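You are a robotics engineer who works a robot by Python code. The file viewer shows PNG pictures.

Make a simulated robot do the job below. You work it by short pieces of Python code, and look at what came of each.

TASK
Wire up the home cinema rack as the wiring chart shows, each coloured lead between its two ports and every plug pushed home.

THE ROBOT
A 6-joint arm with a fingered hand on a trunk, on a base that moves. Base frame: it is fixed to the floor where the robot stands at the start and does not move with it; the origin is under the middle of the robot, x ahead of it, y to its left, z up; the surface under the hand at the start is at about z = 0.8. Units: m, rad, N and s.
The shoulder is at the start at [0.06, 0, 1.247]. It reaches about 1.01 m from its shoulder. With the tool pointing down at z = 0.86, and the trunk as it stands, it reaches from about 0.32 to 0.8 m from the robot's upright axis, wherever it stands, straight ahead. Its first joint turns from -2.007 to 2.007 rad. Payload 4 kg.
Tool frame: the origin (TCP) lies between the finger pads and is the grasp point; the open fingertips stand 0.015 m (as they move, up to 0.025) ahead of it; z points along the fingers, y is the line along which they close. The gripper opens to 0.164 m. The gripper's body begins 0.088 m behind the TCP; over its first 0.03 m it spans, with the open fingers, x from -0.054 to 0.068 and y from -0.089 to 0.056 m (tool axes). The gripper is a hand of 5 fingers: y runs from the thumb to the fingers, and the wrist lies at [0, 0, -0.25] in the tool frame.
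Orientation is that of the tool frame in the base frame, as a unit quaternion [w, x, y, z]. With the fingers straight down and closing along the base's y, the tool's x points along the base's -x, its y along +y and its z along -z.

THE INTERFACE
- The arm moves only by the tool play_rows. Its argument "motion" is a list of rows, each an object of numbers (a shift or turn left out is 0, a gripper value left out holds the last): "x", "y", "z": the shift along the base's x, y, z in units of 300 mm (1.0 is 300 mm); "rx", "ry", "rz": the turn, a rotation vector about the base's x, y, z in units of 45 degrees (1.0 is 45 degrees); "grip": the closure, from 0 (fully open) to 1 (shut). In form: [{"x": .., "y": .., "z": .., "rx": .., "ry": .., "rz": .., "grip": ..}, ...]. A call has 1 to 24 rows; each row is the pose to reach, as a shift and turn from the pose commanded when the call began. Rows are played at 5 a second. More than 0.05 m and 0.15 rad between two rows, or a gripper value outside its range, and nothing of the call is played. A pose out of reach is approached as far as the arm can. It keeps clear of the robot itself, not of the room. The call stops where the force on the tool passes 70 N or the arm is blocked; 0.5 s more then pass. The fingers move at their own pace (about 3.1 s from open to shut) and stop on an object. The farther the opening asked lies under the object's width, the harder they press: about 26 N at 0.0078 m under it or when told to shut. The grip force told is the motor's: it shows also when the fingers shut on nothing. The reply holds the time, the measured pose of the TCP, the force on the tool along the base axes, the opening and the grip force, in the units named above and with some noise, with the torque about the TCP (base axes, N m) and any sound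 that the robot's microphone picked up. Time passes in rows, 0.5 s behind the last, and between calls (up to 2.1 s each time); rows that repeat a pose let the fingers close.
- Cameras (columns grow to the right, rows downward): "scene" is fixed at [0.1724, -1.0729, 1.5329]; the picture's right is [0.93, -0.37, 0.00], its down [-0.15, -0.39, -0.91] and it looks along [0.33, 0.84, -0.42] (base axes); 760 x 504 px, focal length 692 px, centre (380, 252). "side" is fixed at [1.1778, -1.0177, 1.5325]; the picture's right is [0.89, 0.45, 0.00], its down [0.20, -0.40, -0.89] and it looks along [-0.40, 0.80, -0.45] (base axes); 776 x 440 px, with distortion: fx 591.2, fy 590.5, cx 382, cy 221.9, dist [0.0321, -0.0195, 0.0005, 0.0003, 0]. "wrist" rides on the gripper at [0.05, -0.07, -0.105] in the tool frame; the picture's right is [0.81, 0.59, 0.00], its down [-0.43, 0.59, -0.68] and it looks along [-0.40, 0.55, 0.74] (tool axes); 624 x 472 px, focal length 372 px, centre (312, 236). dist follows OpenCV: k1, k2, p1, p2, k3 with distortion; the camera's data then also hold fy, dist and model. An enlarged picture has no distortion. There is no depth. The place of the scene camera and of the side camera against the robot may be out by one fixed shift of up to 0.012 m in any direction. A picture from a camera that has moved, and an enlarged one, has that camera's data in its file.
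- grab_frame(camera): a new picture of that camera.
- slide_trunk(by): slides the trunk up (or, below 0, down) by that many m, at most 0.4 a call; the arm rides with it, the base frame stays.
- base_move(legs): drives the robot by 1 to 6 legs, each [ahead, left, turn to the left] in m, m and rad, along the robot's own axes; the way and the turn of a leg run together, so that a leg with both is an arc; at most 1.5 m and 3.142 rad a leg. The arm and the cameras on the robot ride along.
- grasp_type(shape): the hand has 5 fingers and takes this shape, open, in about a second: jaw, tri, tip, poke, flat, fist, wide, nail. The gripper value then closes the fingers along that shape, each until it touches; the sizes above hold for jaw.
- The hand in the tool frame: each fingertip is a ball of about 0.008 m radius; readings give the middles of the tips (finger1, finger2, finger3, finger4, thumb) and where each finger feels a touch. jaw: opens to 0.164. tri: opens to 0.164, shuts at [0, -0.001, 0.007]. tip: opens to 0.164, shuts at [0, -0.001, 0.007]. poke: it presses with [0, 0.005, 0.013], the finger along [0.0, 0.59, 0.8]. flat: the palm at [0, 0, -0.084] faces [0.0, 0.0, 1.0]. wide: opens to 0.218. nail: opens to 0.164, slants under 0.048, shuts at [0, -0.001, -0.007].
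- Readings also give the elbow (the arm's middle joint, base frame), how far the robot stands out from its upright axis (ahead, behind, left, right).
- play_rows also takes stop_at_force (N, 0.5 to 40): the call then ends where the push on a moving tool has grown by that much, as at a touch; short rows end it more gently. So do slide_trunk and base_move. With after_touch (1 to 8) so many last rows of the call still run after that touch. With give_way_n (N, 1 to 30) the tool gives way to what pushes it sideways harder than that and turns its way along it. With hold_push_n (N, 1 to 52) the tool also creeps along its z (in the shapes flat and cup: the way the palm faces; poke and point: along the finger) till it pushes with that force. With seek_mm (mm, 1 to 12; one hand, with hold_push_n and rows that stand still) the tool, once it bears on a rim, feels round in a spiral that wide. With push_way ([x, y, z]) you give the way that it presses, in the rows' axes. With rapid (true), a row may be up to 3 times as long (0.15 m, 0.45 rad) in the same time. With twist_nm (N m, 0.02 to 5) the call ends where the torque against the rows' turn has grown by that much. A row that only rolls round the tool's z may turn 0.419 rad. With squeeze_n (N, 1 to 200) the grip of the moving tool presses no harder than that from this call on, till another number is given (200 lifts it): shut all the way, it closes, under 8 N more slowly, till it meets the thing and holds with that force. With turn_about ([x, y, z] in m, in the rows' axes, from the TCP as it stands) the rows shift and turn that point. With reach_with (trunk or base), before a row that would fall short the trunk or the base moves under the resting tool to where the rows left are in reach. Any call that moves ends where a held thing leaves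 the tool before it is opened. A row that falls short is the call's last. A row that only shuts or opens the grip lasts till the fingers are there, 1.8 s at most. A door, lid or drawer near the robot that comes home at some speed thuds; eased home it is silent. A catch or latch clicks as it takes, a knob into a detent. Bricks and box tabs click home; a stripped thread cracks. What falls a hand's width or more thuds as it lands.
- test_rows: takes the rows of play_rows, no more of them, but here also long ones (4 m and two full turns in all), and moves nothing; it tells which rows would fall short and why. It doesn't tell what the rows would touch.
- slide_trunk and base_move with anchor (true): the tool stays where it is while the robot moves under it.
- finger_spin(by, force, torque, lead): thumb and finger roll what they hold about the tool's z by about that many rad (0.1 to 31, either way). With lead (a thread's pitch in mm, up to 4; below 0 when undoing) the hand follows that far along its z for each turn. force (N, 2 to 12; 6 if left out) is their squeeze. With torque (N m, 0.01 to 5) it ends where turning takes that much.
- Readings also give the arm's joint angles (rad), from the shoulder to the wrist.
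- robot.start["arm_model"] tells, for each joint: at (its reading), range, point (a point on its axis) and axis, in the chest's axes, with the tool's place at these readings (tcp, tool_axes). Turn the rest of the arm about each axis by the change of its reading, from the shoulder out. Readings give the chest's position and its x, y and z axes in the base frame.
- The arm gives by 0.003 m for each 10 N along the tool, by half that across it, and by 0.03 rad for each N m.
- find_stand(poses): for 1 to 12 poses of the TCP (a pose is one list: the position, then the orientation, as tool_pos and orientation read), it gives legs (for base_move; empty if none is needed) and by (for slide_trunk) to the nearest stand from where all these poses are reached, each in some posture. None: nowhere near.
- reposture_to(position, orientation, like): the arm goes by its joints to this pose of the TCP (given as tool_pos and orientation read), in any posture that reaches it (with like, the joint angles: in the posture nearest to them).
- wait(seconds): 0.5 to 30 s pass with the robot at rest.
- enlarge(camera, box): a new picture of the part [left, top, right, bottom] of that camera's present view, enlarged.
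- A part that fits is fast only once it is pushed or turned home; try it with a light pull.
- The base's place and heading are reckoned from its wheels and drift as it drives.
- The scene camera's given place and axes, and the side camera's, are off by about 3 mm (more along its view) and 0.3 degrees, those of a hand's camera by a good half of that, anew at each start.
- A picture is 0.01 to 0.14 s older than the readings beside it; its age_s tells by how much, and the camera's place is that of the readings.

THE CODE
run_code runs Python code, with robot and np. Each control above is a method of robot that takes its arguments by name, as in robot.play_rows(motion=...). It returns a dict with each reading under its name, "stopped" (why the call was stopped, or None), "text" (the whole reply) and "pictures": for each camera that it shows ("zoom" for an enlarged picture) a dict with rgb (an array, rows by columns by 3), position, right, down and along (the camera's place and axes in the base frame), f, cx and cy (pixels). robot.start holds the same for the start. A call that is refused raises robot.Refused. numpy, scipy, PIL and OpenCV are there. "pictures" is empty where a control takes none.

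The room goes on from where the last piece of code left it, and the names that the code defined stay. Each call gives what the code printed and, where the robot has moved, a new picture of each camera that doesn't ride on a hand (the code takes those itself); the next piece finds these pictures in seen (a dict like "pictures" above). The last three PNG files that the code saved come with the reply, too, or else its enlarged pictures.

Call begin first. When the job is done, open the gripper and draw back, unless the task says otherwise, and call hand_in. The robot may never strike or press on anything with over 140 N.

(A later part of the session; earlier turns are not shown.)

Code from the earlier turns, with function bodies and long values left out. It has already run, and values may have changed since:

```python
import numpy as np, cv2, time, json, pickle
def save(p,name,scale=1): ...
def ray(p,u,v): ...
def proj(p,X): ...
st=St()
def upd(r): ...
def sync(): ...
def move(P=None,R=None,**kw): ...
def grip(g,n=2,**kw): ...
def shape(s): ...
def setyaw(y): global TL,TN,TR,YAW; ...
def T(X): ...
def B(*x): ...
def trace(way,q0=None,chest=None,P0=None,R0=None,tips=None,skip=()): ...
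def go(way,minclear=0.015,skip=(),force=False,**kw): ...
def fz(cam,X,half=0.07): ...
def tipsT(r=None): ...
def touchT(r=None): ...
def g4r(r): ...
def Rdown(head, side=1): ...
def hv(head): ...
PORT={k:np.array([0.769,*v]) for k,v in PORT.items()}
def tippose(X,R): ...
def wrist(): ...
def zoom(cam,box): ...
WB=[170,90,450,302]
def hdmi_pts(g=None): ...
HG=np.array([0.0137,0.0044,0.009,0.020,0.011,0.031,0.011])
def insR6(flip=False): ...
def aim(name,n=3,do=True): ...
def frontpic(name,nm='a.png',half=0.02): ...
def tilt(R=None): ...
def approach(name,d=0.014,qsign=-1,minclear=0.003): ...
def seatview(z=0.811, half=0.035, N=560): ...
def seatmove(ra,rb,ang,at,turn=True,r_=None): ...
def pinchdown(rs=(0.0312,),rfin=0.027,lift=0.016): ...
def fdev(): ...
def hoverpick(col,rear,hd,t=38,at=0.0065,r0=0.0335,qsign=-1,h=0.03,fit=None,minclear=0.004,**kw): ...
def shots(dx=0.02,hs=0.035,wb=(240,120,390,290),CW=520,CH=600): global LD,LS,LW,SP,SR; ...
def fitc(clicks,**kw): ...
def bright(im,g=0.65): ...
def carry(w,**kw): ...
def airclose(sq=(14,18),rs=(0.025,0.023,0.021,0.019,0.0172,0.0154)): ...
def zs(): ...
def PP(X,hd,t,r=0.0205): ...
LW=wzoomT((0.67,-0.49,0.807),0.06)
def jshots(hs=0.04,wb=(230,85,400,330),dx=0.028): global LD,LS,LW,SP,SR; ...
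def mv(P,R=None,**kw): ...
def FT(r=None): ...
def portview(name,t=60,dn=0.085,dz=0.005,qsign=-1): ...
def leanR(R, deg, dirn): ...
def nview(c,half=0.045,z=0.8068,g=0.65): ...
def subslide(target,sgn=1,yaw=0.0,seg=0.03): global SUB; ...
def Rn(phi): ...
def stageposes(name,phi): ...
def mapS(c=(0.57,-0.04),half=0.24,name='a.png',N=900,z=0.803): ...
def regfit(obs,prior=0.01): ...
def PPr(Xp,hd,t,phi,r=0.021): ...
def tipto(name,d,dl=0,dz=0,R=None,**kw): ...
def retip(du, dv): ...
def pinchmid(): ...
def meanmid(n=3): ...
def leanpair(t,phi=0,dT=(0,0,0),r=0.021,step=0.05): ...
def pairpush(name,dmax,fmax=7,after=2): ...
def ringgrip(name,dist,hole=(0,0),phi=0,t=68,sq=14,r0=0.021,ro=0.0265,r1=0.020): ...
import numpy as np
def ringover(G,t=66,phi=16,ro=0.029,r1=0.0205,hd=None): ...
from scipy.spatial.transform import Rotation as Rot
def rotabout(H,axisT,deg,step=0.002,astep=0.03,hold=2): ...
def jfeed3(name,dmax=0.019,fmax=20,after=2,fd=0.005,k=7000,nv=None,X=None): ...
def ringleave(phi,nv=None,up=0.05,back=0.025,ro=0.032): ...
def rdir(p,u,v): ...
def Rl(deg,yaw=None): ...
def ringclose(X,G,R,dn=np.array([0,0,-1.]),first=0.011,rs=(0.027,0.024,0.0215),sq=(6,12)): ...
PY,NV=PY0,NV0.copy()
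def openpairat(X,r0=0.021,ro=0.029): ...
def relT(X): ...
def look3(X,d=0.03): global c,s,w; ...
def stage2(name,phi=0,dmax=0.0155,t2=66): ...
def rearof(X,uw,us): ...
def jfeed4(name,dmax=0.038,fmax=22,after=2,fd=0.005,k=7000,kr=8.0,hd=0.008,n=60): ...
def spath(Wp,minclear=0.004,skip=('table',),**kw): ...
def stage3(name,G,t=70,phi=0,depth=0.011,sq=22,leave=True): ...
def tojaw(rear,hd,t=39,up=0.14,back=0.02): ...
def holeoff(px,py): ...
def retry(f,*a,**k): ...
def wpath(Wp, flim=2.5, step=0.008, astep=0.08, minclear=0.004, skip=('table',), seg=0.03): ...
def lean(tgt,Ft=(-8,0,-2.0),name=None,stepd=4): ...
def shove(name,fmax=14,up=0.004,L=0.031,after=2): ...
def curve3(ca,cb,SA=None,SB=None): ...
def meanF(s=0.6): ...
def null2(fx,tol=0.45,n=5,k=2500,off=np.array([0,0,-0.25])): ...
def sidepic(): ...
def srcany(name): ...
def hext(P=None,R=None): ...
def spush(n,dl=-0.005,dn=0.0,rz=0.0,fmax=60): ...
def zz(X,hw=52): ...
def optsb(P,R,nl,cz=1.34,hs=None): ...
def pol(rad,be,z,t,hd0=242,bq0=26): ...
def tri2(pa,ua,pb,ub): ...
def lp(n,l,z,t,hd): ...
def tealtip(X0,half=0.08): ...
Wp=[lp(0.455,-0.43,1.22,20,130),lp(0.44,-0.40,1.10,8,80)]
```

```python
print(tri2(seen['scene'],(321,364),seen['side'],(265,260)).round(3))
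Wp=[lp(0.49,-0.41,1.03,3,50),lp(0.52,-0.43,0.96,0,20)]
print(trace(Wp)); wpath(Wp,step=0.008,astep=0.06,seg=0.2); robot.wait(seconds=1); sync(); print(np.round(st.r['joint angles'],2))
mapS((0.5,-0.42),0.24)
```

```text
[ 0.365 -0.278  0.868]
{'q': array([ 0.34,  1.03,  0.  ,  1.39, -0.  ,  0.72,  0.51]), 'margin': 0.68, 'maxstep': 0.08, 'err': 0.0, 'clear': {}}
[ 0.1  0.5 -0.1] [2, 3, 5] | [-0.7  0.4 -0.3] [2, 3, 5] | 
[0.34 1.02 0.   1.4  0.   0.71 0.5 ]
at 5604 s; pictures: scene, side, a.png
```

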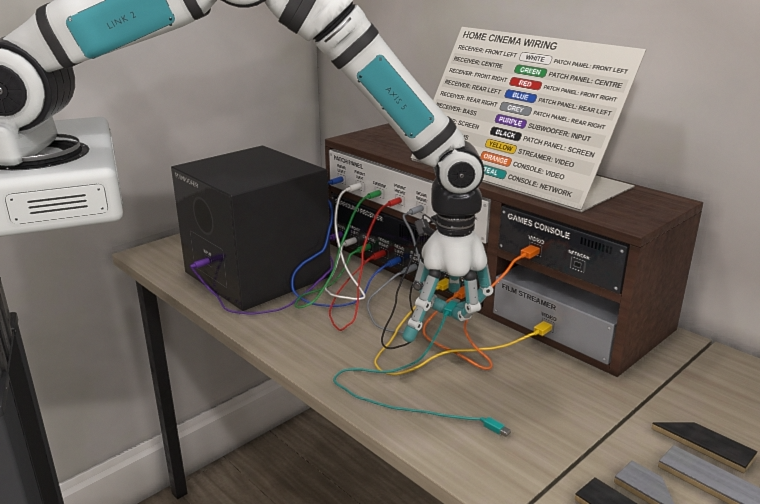

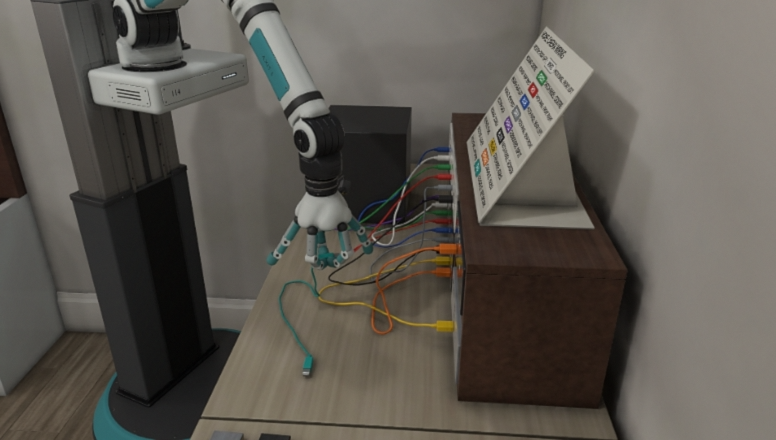

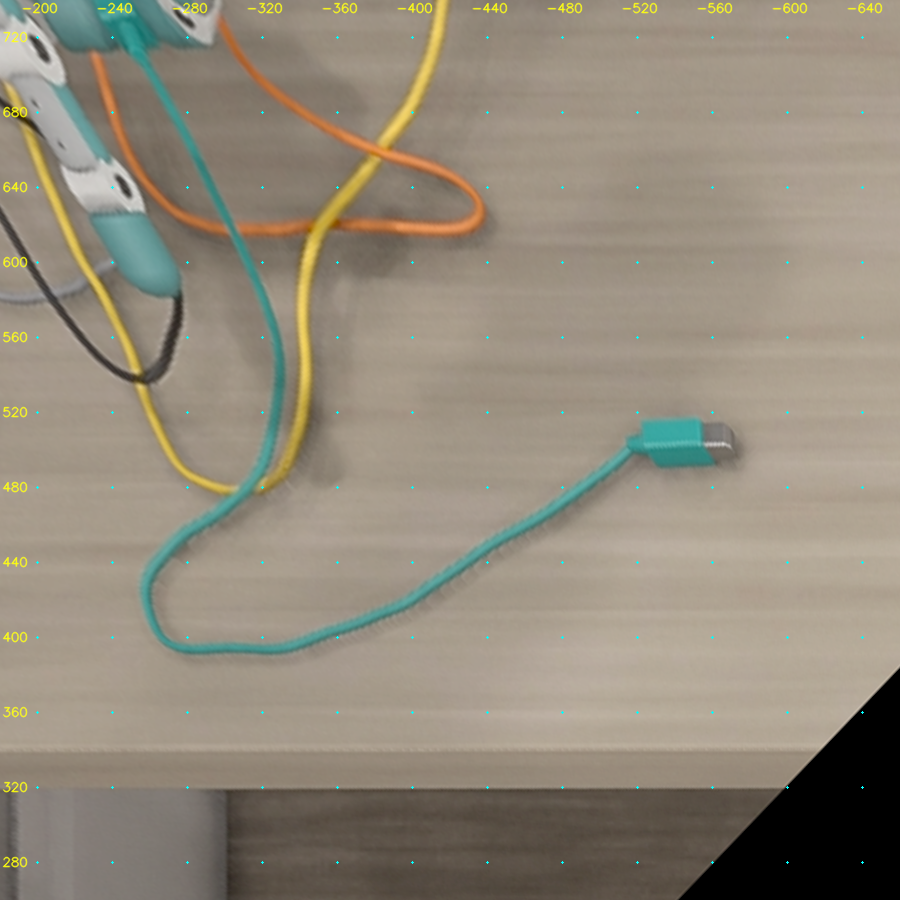

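```python
_t2=tri2
def tri2(*a):
    if len(a)==4: return _t2(*a)
    A=np.zeros((3,3));b=np.zeros(3)
    for p,u,v in a[0]:
        d=ray(p,u,v); d=d[1] if isinstance(d,tuple) else d; d=d/np.linalg.norm(d); M=np.eye(3)-np.outer(d,d); A+=M; b+=M@p['position']
    return np.linalg.solve(A,b)
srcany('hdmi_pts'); print(HG); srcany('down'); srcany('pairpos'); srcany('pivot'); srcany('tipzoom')
Wp=[lp(0.545,-0.46,0.90,0,-20),lp(0.555,-0.475,0.835,0,-40)]
print(trace(Wp)); wpath(Wp,step=0.008,astep=0.06,seg=0.05); sync(); print(np.round(st.r['joint angles'],2),tipsT().round(3))
mapS((0.5,-0.42),0.24)
```

```text
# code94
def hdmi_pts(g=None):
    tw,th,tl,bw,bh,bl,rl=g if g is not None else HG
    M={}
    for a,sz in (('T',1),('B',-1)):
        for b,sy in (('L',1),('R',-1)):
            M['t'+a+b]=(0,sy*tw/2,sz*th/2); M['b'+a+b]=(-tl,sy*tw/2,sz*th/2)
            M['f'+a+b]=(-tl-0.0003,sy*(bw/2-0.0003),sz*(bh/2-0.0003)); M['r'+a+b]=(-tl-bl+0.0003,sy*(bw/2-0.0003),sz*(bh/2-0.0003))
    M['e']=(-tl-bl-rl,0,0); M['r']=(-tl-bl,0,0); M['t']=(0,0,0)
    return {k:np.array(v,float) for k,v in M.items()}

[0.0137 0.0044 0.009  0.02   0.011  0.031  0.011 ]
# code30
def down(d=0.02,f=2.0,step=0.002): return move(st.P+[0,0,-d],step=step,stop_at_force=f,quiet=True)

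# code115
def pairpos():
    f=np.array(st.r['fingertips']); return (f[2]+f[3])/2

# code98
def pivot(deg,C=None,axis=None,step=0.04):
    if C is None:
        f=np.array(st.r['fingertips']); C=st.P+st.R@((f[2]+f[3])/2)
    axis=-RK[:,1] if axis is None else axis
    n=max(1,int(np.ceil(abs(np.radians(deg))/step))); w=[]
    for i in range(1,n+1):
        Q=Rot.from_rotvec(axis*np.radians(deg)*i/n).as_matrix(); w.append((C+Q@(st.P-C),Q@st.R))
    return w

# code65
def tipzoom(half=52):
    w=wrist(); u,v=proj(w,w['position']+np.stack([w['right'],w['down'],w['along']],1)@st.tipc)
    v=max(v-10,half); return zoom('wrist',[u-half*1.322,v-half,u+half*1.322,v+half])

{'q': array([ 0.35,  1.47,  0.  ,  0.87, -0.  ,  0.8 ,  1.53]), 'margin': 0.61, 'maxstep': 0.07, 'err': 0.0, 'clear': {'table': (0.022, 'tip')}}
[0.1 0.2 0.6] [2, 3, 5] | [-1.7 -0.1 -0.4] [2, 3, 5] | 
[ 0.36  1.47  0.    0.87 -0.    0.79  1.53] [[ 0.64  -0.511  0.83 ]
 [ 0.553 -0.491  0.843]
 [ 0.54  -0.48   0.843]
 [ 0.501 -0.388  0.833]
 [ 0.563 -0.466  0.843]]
at 5610 s; pictures: scene, side, a.png
```

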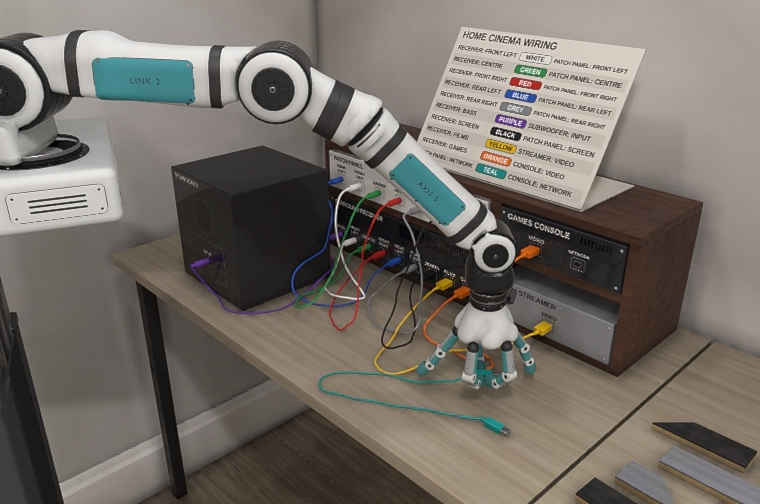

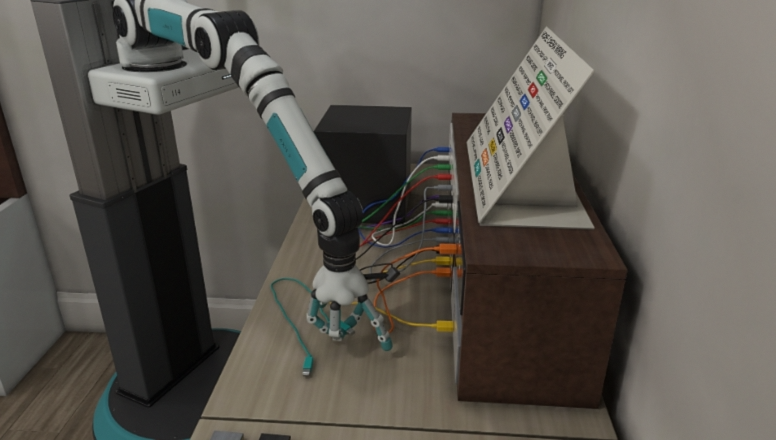

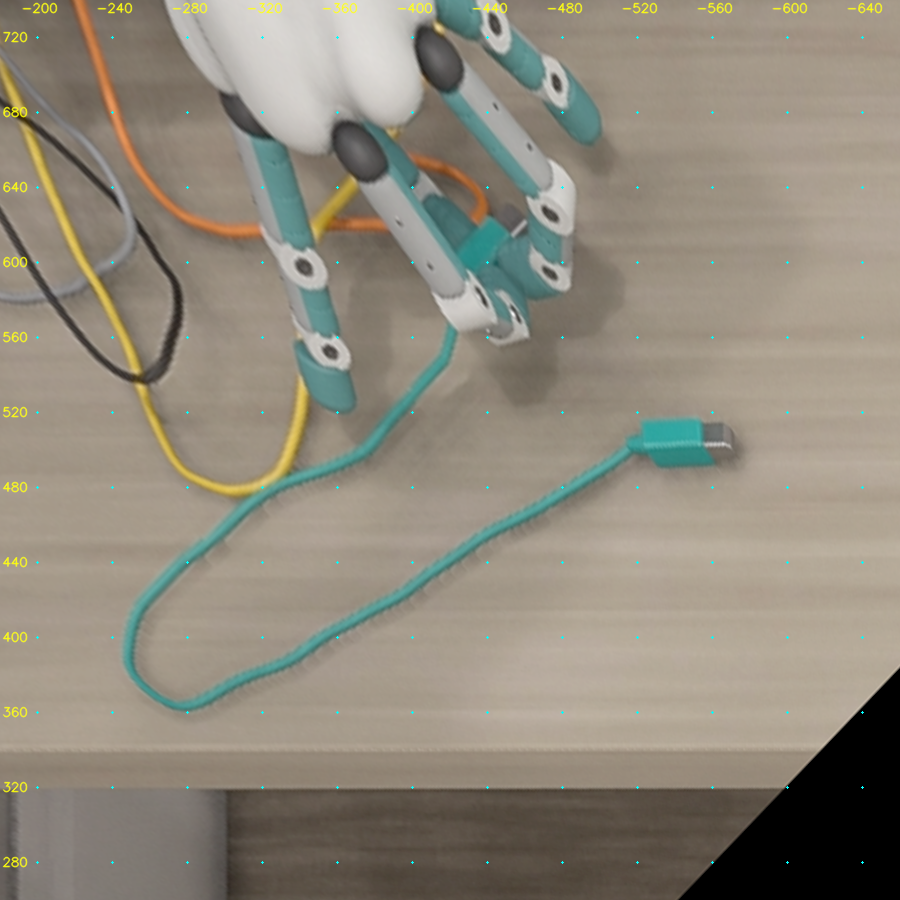

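```python
wpath([lp(0.568,-0.49,0.83,0,-35)],step=0.005,astep=0.04)
z=tipsT()[:,2].min(); mv(st.P+[0,0,0.8115-z],step=0.005)
for i in range(16):
    r=move(st.P+[0,0,-0.0015],hold=2,quiet=True); F=T(r['mean force']); tz=tipsT()[:,2]
    if F[2]>4.5 or tz[[1,2,4]].min()<0.8105: break
print(F.round(1),tz.round(4),list(touchT()))
save(bright(wrist()['rgb'],0.7),'a.png')
```

```text
[-0.1 -0.2 -0.5] [2, 3, 5] | 
[-0.9  0.2  4.7] [0.8067 0.818  0.8176 0.8096 0.8181] [1, 2, 3, 5]
at 5617 s; pictures: scene, side, a.png
```

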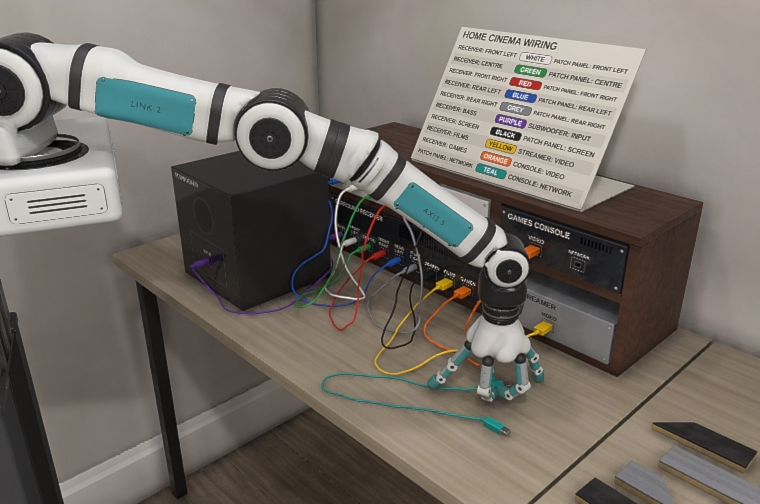

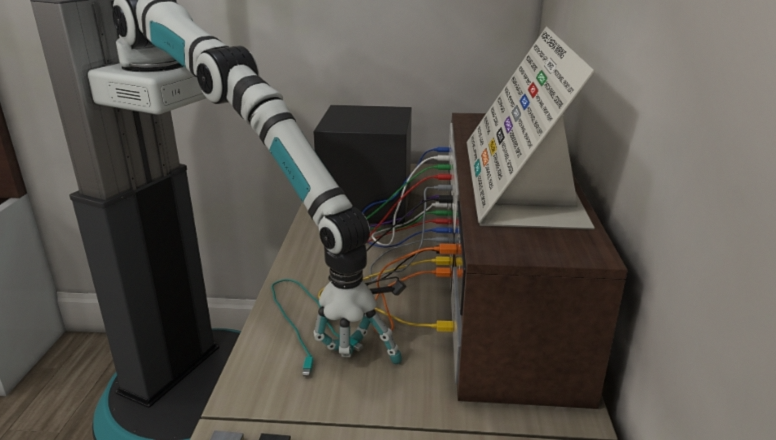

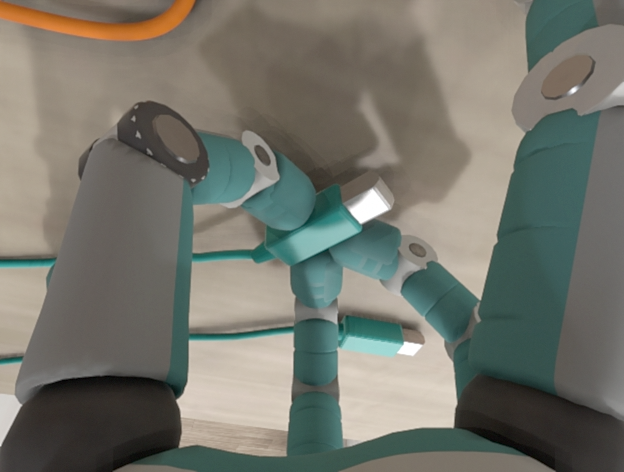

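```python
r=upd(robot.play_rows(motion=[{'grip':0.93}]*5)); print(r['opening'],r['grip_force'],FT().round(1),tipsT()[:,2].round(4),list(touchT()))
for i in range(10):
    if FT()[2]>3 and i>0: break
    r=move(st.P+[0,0,-0.0015],hold=2,quiet=True); F=T(r['mean force']); tz=tipsT()[:,2]
    if F[2]>3 or tz[[1,2,4]].min()<0.8095: break
print(F.round(1),tz.round(4),list(touchT()))
r=upd(robot.play_rows(motion=[{'grip':0.89}]*3+[{'grip':0.85}]*3)); print(r['opening'],list(touchT()),r['stopped']); sync()
mv(st.P+[0,0,0.02],step=0.004,hold=1); print(list(touchT())); mv(st.P+[0,0,0.07],step=0.012)
w=nview((0.565,-0.49),half=0.05,z=0.812)
```

```text
0.0148 10.3 [-0.7  0.7  1.4] [0.8063 0.8186 0.8181 0.8101 0.8188] [1, 2, 3, 5]
[ 0.5 -0.2  5.5] [0.8054 0.8174 0.817  0.8087 0.8175] [1, 2, 3, 5]
0.0237 [] None
[]
at 5626 s; pictures: scene, side, a.png
```

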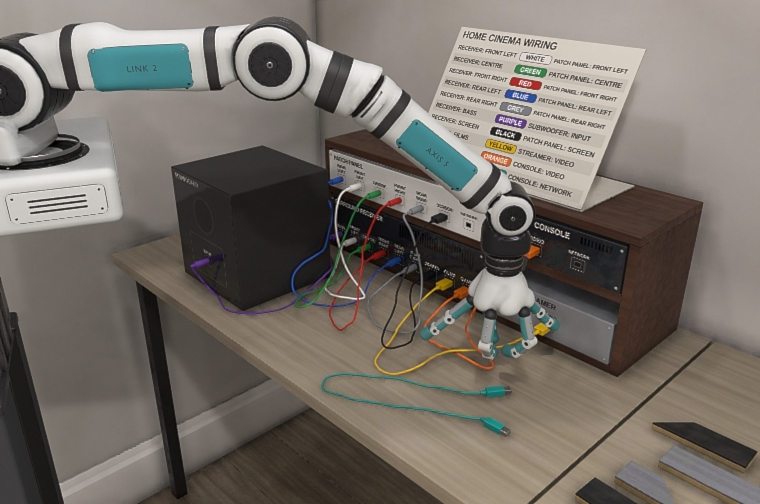

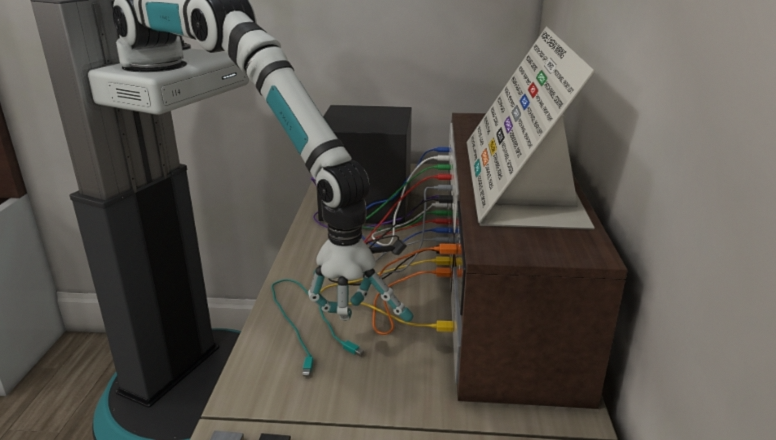

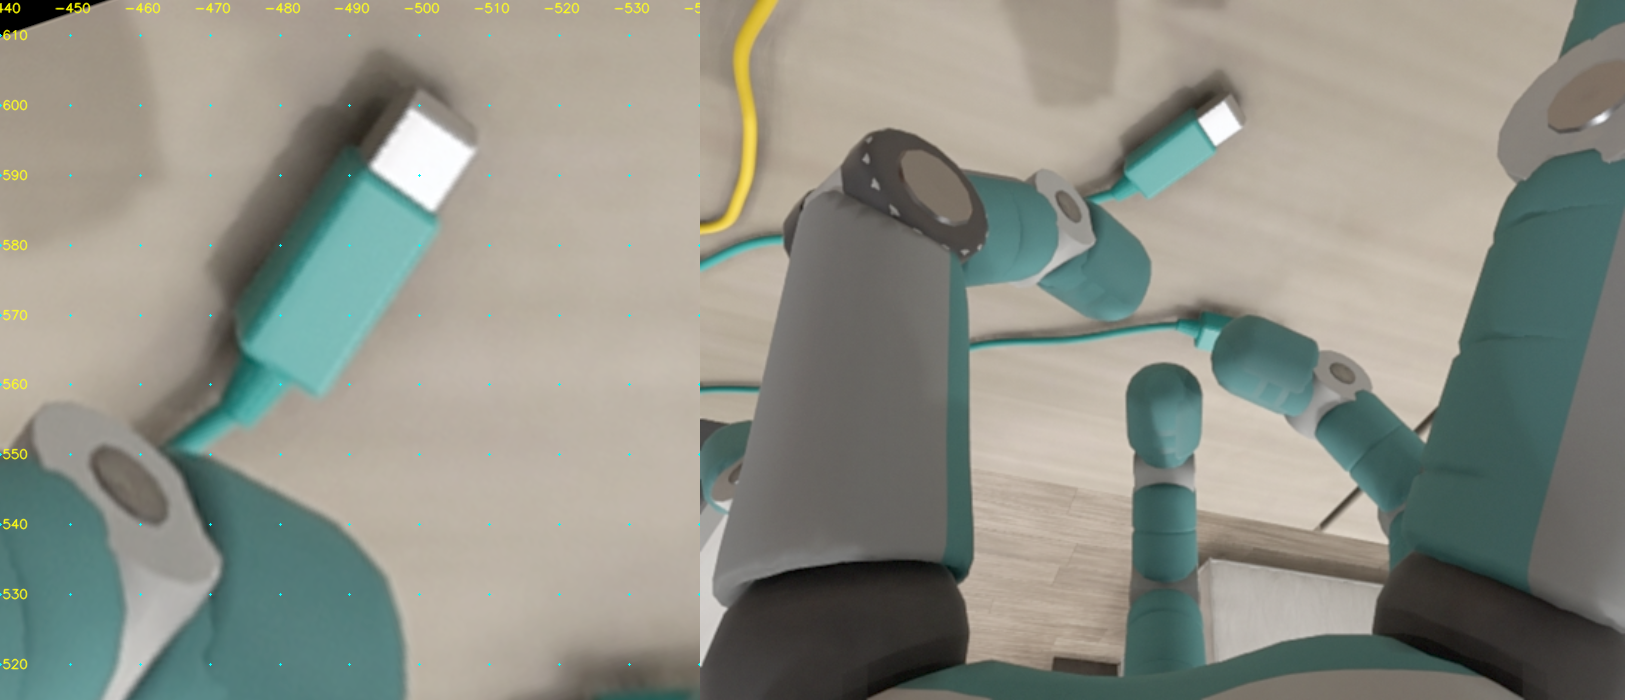

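```python
spath([(B(0.52,-0.45,1.02),st.R)],step=0.02)
shape('jaw'); grip(g4r(0.03),2,squeeze_n=200); sync()
o1=retry(portview,'pNET'); p1=st.pv
mv(st.P-NV*0.07+[0,0,0.04],step=0.03,hold=1)
o2=retry(portview,'cNET'); p2=st.pv
regfit([('pNET',o1),('cNET',o2)],0.01)
save(np.hstack([bright(p1['rgb'],0.7),bright(p2['rgb'],0.6)]),'a.png'); print(np.round(st.r['joint angles'],2))
```

```text
[ 0.   0.  -0.5] []  | 
pNET dl,dz [ 0.15 -0.36] score 1.0 size [27.89 21.57]
cNET dl,dz [-0.25 -0.76] score 1.0 size [27.84 21.8 ]
shift T [0.4 0.5 0. ] deg 0.03 res [ 0.4 -0.1 -0.4  0.1  0.1] ODO [0.0005 0.0002 0.    ] 0.95
[ 0.49  1.27  0.    1.17 -1.41 -0.73  2.7 ]
at 5645 s; pictures: scene, side, a.png
```

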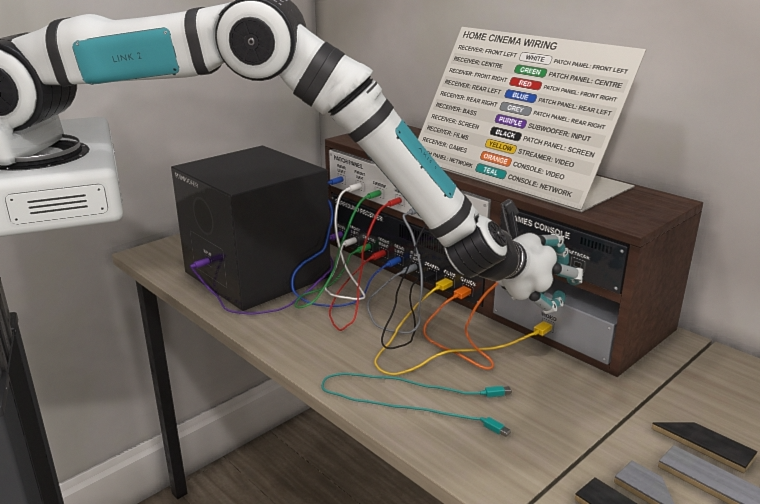

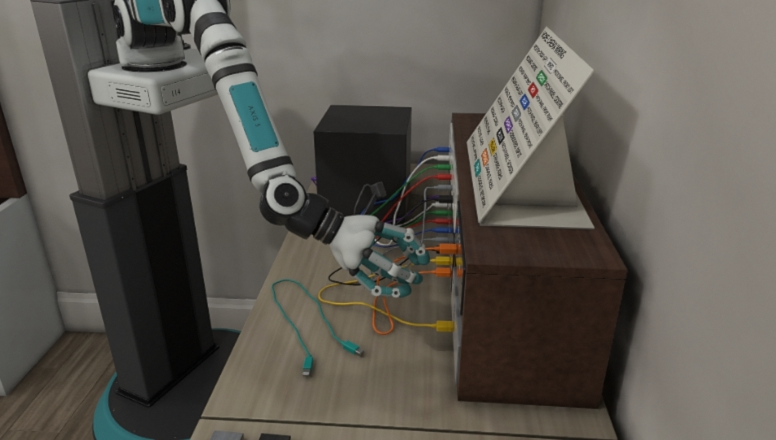

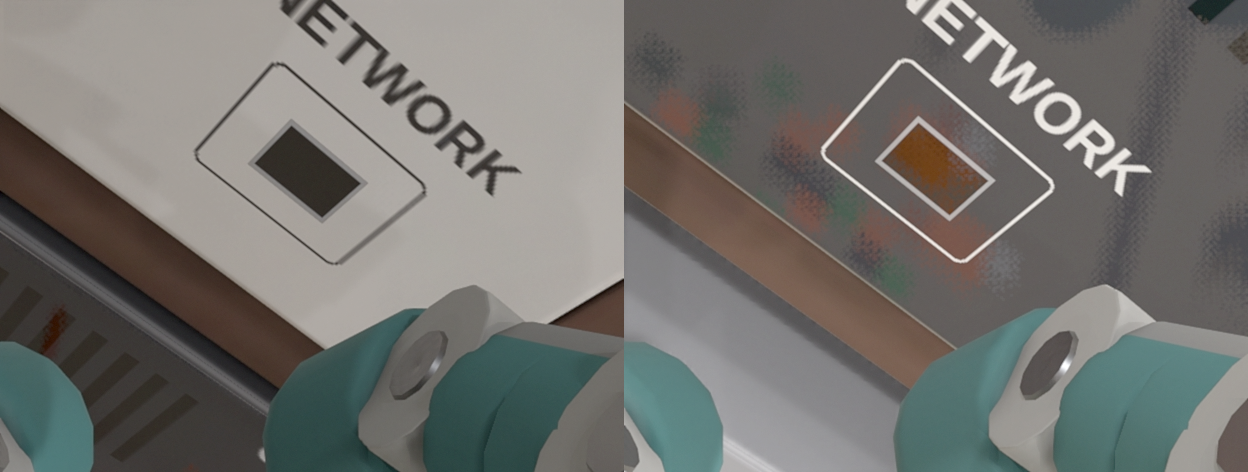

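```python
mv(st.P-NV*0.10+[0,0,0.02],step=0.03,hold=1)
print(st.r['opening'])
retry(hoverpick,None,(0.5618,-0.480,0.806),-35,t=38,at=0.0075,r0=0.030)
save(seatview(z=0.812),'a.png'); print(np.round(st.r['joint angles'],2))
```

```text
0.0432
[ 0.39  1.27  0.    1.45 -0.39 -0.26  2.14]
at 5649 s; pictures: scene, side, a.png
```

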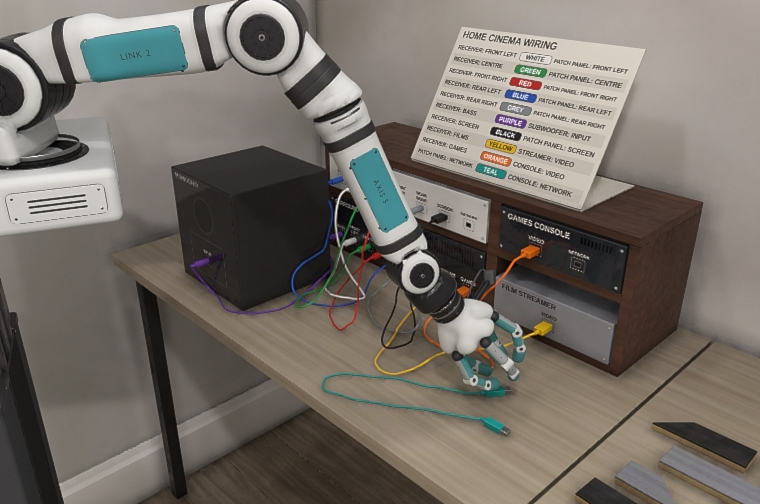

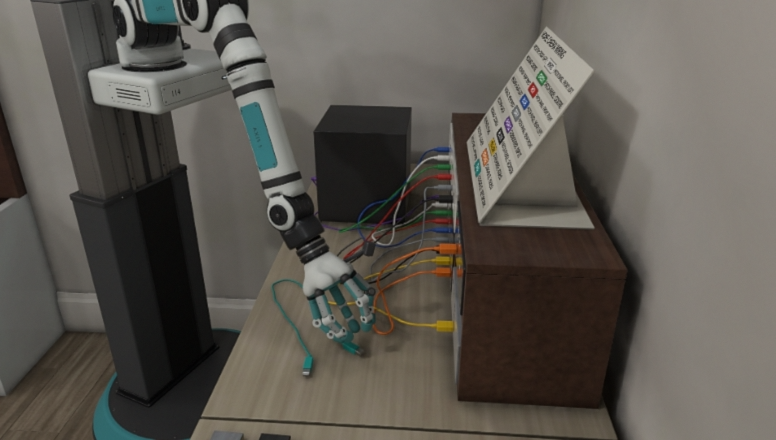

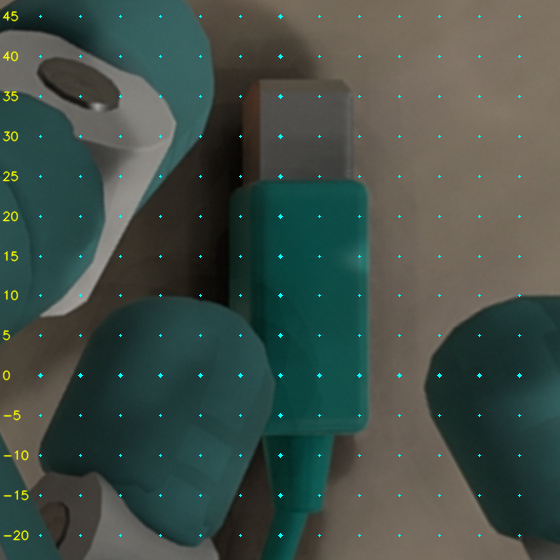

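```python
seatmove(-0.0073,-0.0039,0.0,0.0075)
go([(st.P+[0,0,0.0095-0.03],st.R)],step=0.008,hold=2,minclear=0.004,skip=('table',))
save(seatview(z=0.812),'a.png'); print(tipsT().round(4))
```

```text
[[ 0.6009 -0.5128  0.8513]
 [ 0.5725 -0.5263  0.8385]
 [ 0.5573 -0.5033  0.8175]
 [ 0.5768 -0.4735  0.8159]
 [ 0.6042 -0.4799  0.8383]]
at 5652 s; pictures: scene, side, a.png
```

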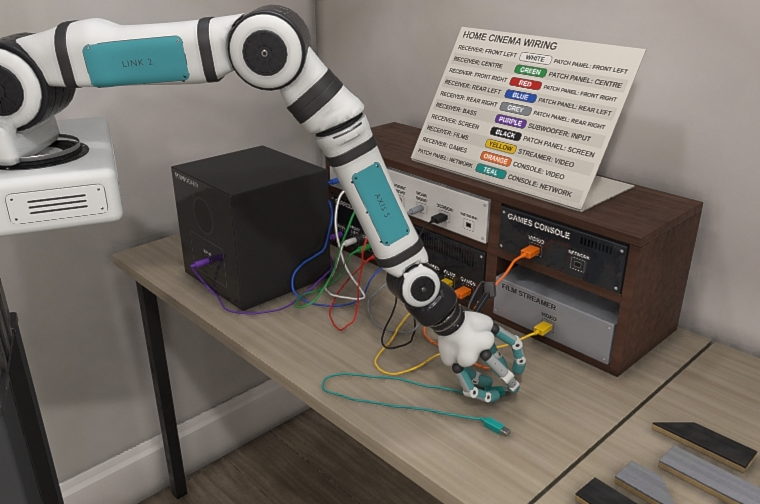

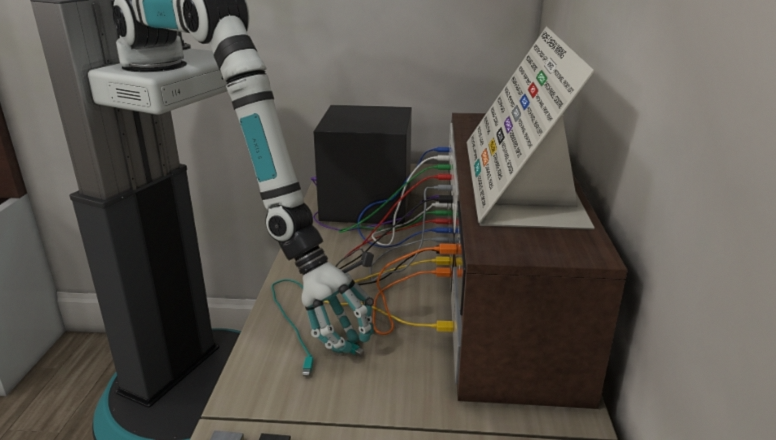

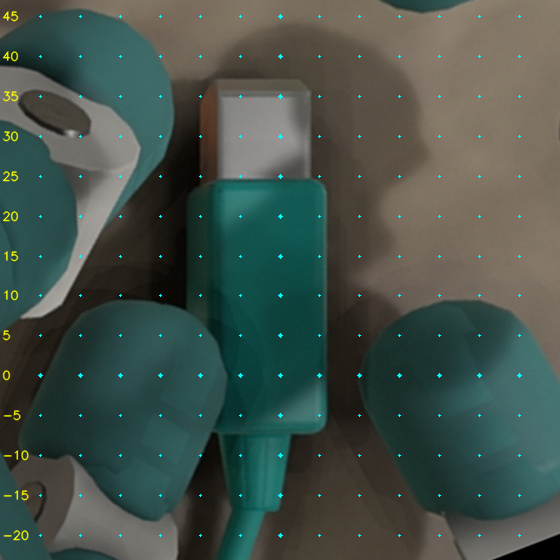

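```python
seatmove(-0.0071,0.0012,0.0,0.0075)
pinchdown(rs=(0.0265,),rfin=0.0220)
save(bright(zoom('wrist',WB)['rgb'],0.75),'a.png')
airclose(rs=(0.0205,0.019,0.0175,0.016,0.0145,0.013))
```

```text
down [0.8088 0.8091] {4: [0.5744, -0.4725, 0.8009]}
lift {3: [0.5669, -0.4957, 0.8249], 4: [0.576, -0.4831, 0.8249]}
squeeze mode at 0.016 0.0189 9.3
14 0.019 13.7 [3, 4] [[7.8, -3.1, 1.9], [4.6, 8.2, 1.9], [-4.4, 14.8, 4.7], [-12.2, -10.4, 5.0], [0.5, -10.4, 3.1]] []
18 0.019 12.5 [3, 4] [[7.8, -3.1, 1.9], [4.6, 8.2, 1.9], [-4.4, 14.8, 4.7], [-12.2, -10.4, 5.0], [-0.3, -9.7, 3.4]] []
0.019 12.6 [3, 4] [[7.8, -3.1, 1.9], [4.6, 8.2, 1.9], [-4.4, 14.8, 4.7], [-12.2, -10.4, 5.0], [-0.3, -9.7, 3.4]]
at 5669 s; pictures: scene, side, a.png, b.png
```

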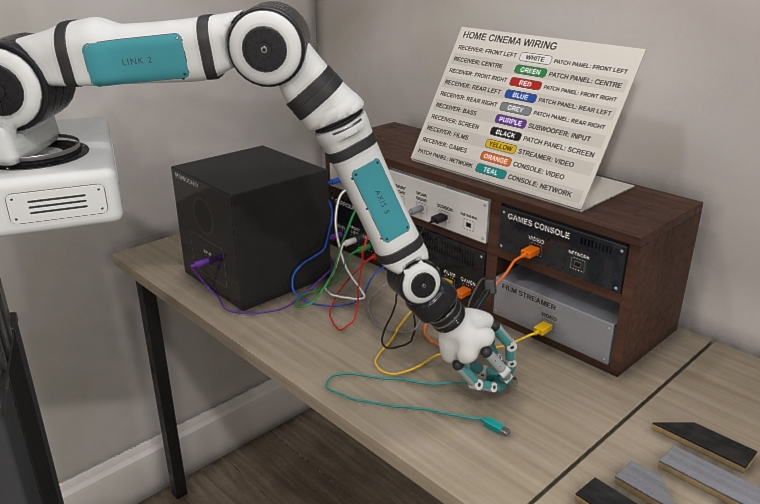

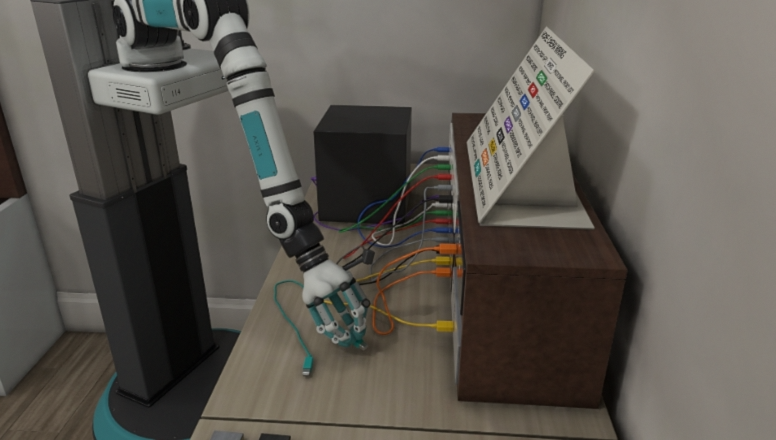

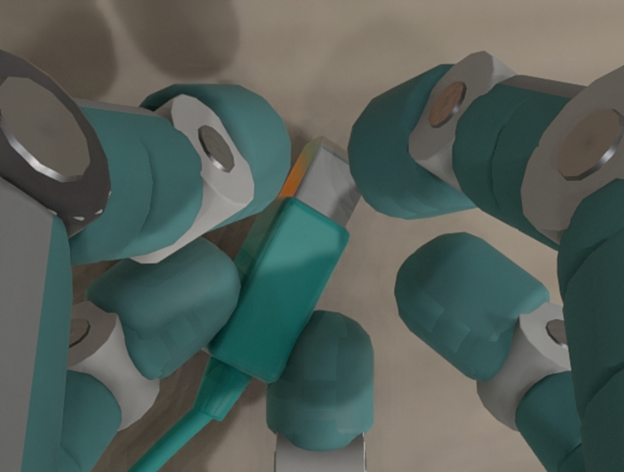

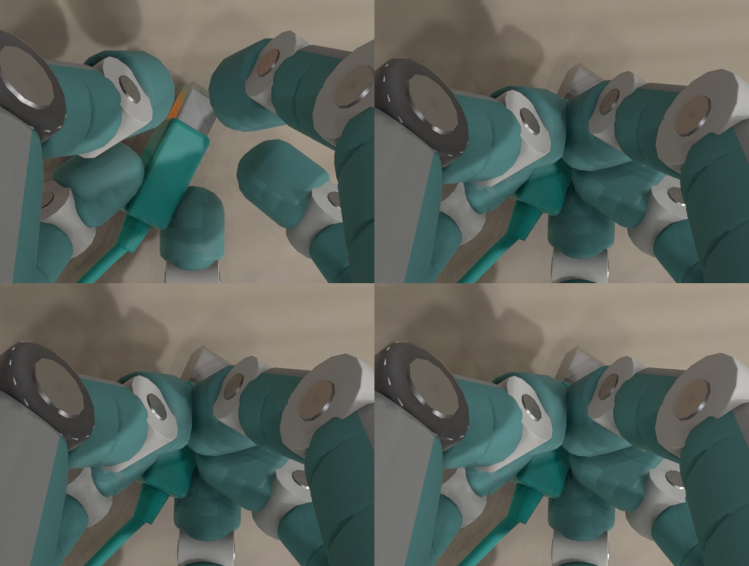

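```python
carry([(st.P+[0,0,0.05],st.R),PP((0.56,-0.40,0.93),-15,50,0.0175),PP((0.58,-0.33,0.99),0,58,0.0175)])
print(touchT(),st.r['opening'],st.r['grip_force'],FT().round(1))
shots(wb=(240,110,390,280))
```

```text
{3: [0.583, -0.3362, 0.9976], 4: [0.5832, -0.3201, 0.9967]} 0.019 12.1 [ 0.3  0.2 -0.1]
at 5675 s; pictures: scene, side, a.png
```

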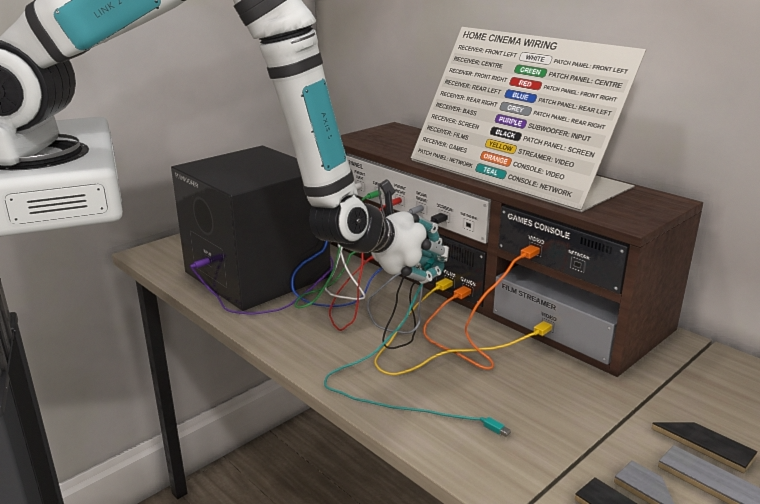

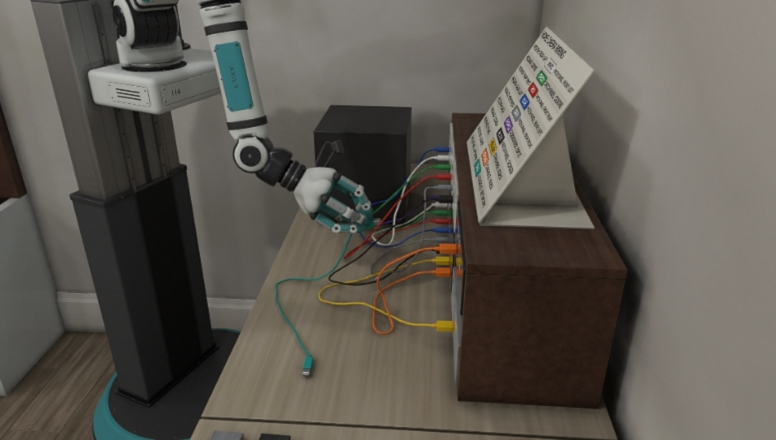

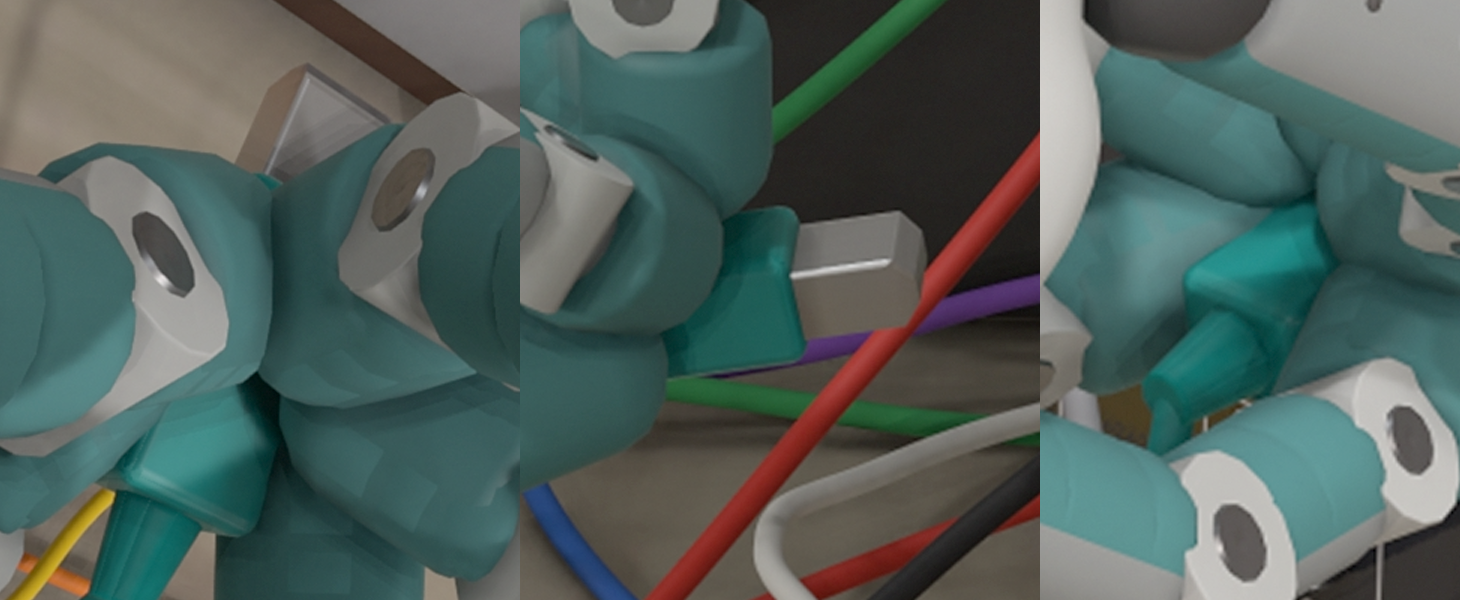

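```python
RG=np.array([0.0115,0.008,0.012,0.0145,0.012,0.0315,0.010])
def rj_pts(g=None):
    g=RG if g is None else g; M=hdmi_pts(g)
    for k in ('tTL','tTR','tBL','tBR'): M[k]=M[k]+[-0.0015,0,0]
    for a in 'fr':
        for b in ('TL','TR','BL','BR'): v=M[a+b]; M[a+b]=v-np.array([0,np.sign(v[1]),np.sign(v[2])])*0.0001
    return M
def drawfit(x):
    P=SP+x[:3]; R=Rot.from_rotvec(x[3:6]).as_matrix()@np.stack([TN,TL,[0,0,1.]],1); M=st.ptsf(st.geo); im=st.comp.copy()
    E=[(a+b,a+c) for a in 'tbfr' for b,c in (('TL','TR'),('TR','BR'),('BR','BL'),('BL','TL'))]+[(a+c,b+c) for a,b in ('tb','fr') for c in ('TL','TR','BL','BR')]+[('r','e')]
    for c,cam in (('w',LW),('d',LD),('s',LS)):
        k=cam['f']/((P-cam['position'])@cam['along']); sh={'w':0,'d':x[6:8]*k,'s':x[8:10]*k}[c]; x0,y0,o=st.crop[c]
        px=lambda n:tuple(np.round((proj(cam,P+R@M[n])+sh)*1.5-[x0-o,y0]).astype(int))
        for a,b in E: cv2.line(im,px(a),px(b),(255,0,255),1,cv2.LINE_AA)
    save(im,'a.png')
x=fitc({'w':{'tTL':(305,70),'bTL-tTL':(272,165),'tTL-tTR':(380,120),'bBL-tBL':(243,150),'rTL':(126,476),'rTR':(250,534)},
        'd':{'bTR':(791,277),'tTR':(892,262),'tTL':(900,211),'bBR':(806,339),'tBR':(909,326),'bTL-tTL':(805,223),'fBR':(804,359),'fBR-rBR':(700,373)},
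        's':{'rTL':(1187,270),'e':(1163,387)}},geo=RG,ptsf=rj_pts,free=True); drawfit(x); print('ins tilt',tilt(insR6()))
```

```text
tip T [ 0.6182 -0.3278  1.0003] tool [ 0.0134 -0.0067  0.0334] ypr [  0.8 -10.6   2.4] sd [0.71 0.32 0.93] [1.4 0.9 0.6]
geo [11.5  7.9 12.7 14.4 11.9 31.4 10.2] camshift [-1.4  1.1 -1.2  0.1] res 2.5 0.76
ins tilt 47.47464589035095
at 5675 s; pictures: a.png
```

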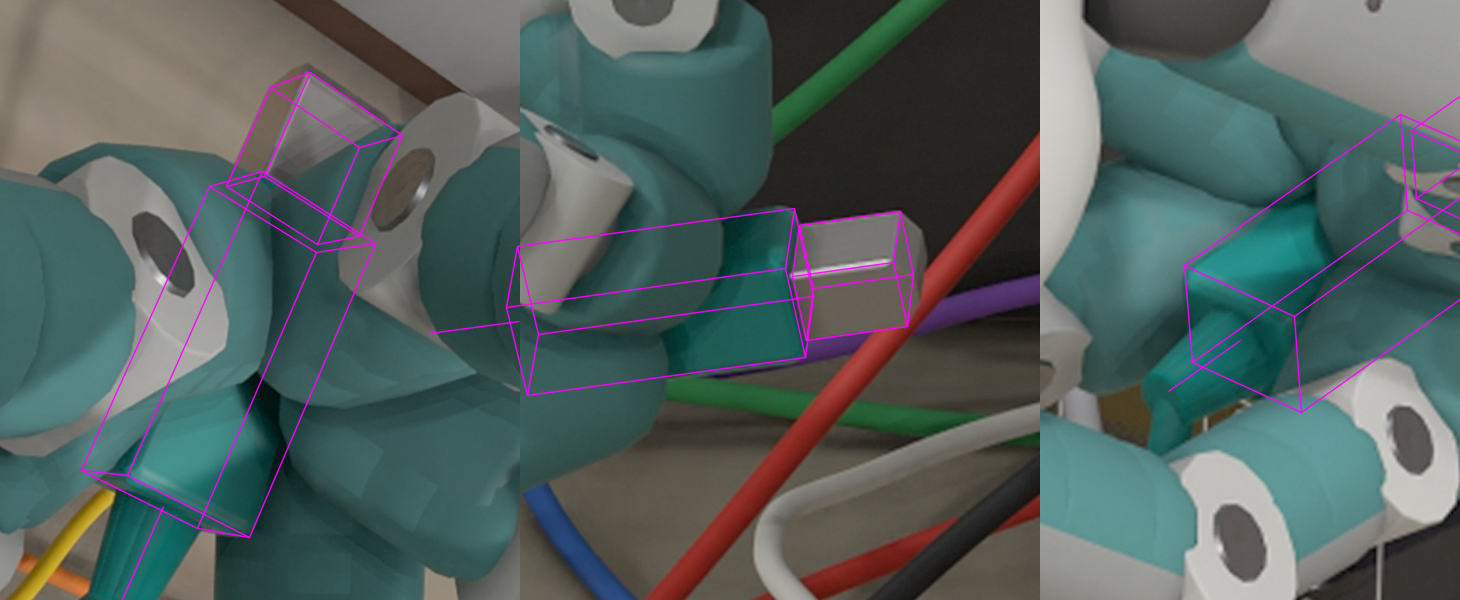

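```python
RG=st.geo.copy()
R=insR6(); X=PORT['pNET']
for d in (0.05,0.014,-0.0127):
    P,_=tippose(X-hv(PY)*d,R); print(d,trace([(tippose(X-hv(PY)*0.07,R)[0],R),(P,R)]))
carry([(tippose(X-hv(PY)*0.07+[0,0,0.005],R)[0],R)])
approach('pNET'); m=aim('pNET',n=2); frontpic('pNET'); print(touchT(),FT().round(1),fdev())
```

```text
0.05 {'q': array([ 0.09,  0.91,  0.  ,  1.83, -0.7 , -0.48,  2.18]), 'margin': 0.59, 'maxstep': 0.06, 'err': 0.0, 'clear': {'pl_pSCR': (0.048, 'knuckle')}}
0.014 {'q': array([ 0.06,  0.96,  0.  ,  1.71, -0.75, -0.42,  2.26]), 'margin': 0.59, 'maxstep': 0.06, 'err': 0.0, 'clear': {'rack': (0.029, 'knuckle'), 'chart': (0.05, 'knuckle'), 'pl_pSCR': (0.027, 'knuckle')}}
-0.0127 {'q': array([ 0.04,  1.  ,  0.  ,  1.62, -0.8 , -0.38,  2.34]), 'margin': 0.59, 'maxstep': 0.06, 'err': 0.0, 'clear': {'rack': (0.002, 'knuckle'), 'chart': (0.025, 'knuckle'), 'pl_pSCR': (0.025, 'knuckle')}}
tilt 47.5 tip [-13.9   1.2   0.4]
aim dn,dl,dz [[14.8, -1.2, 0.6], [14.7, -1.1, 0.6]] score 0.87 size [27.95 21.68]
{3: [0.7193, -0.2659, 0.9952], 4: [0.7195, -0.2489, 0.9948]} [ 0.1 -0.1  0.4] 0.0
at 5682 s; pictures: scene, side, a.png
```

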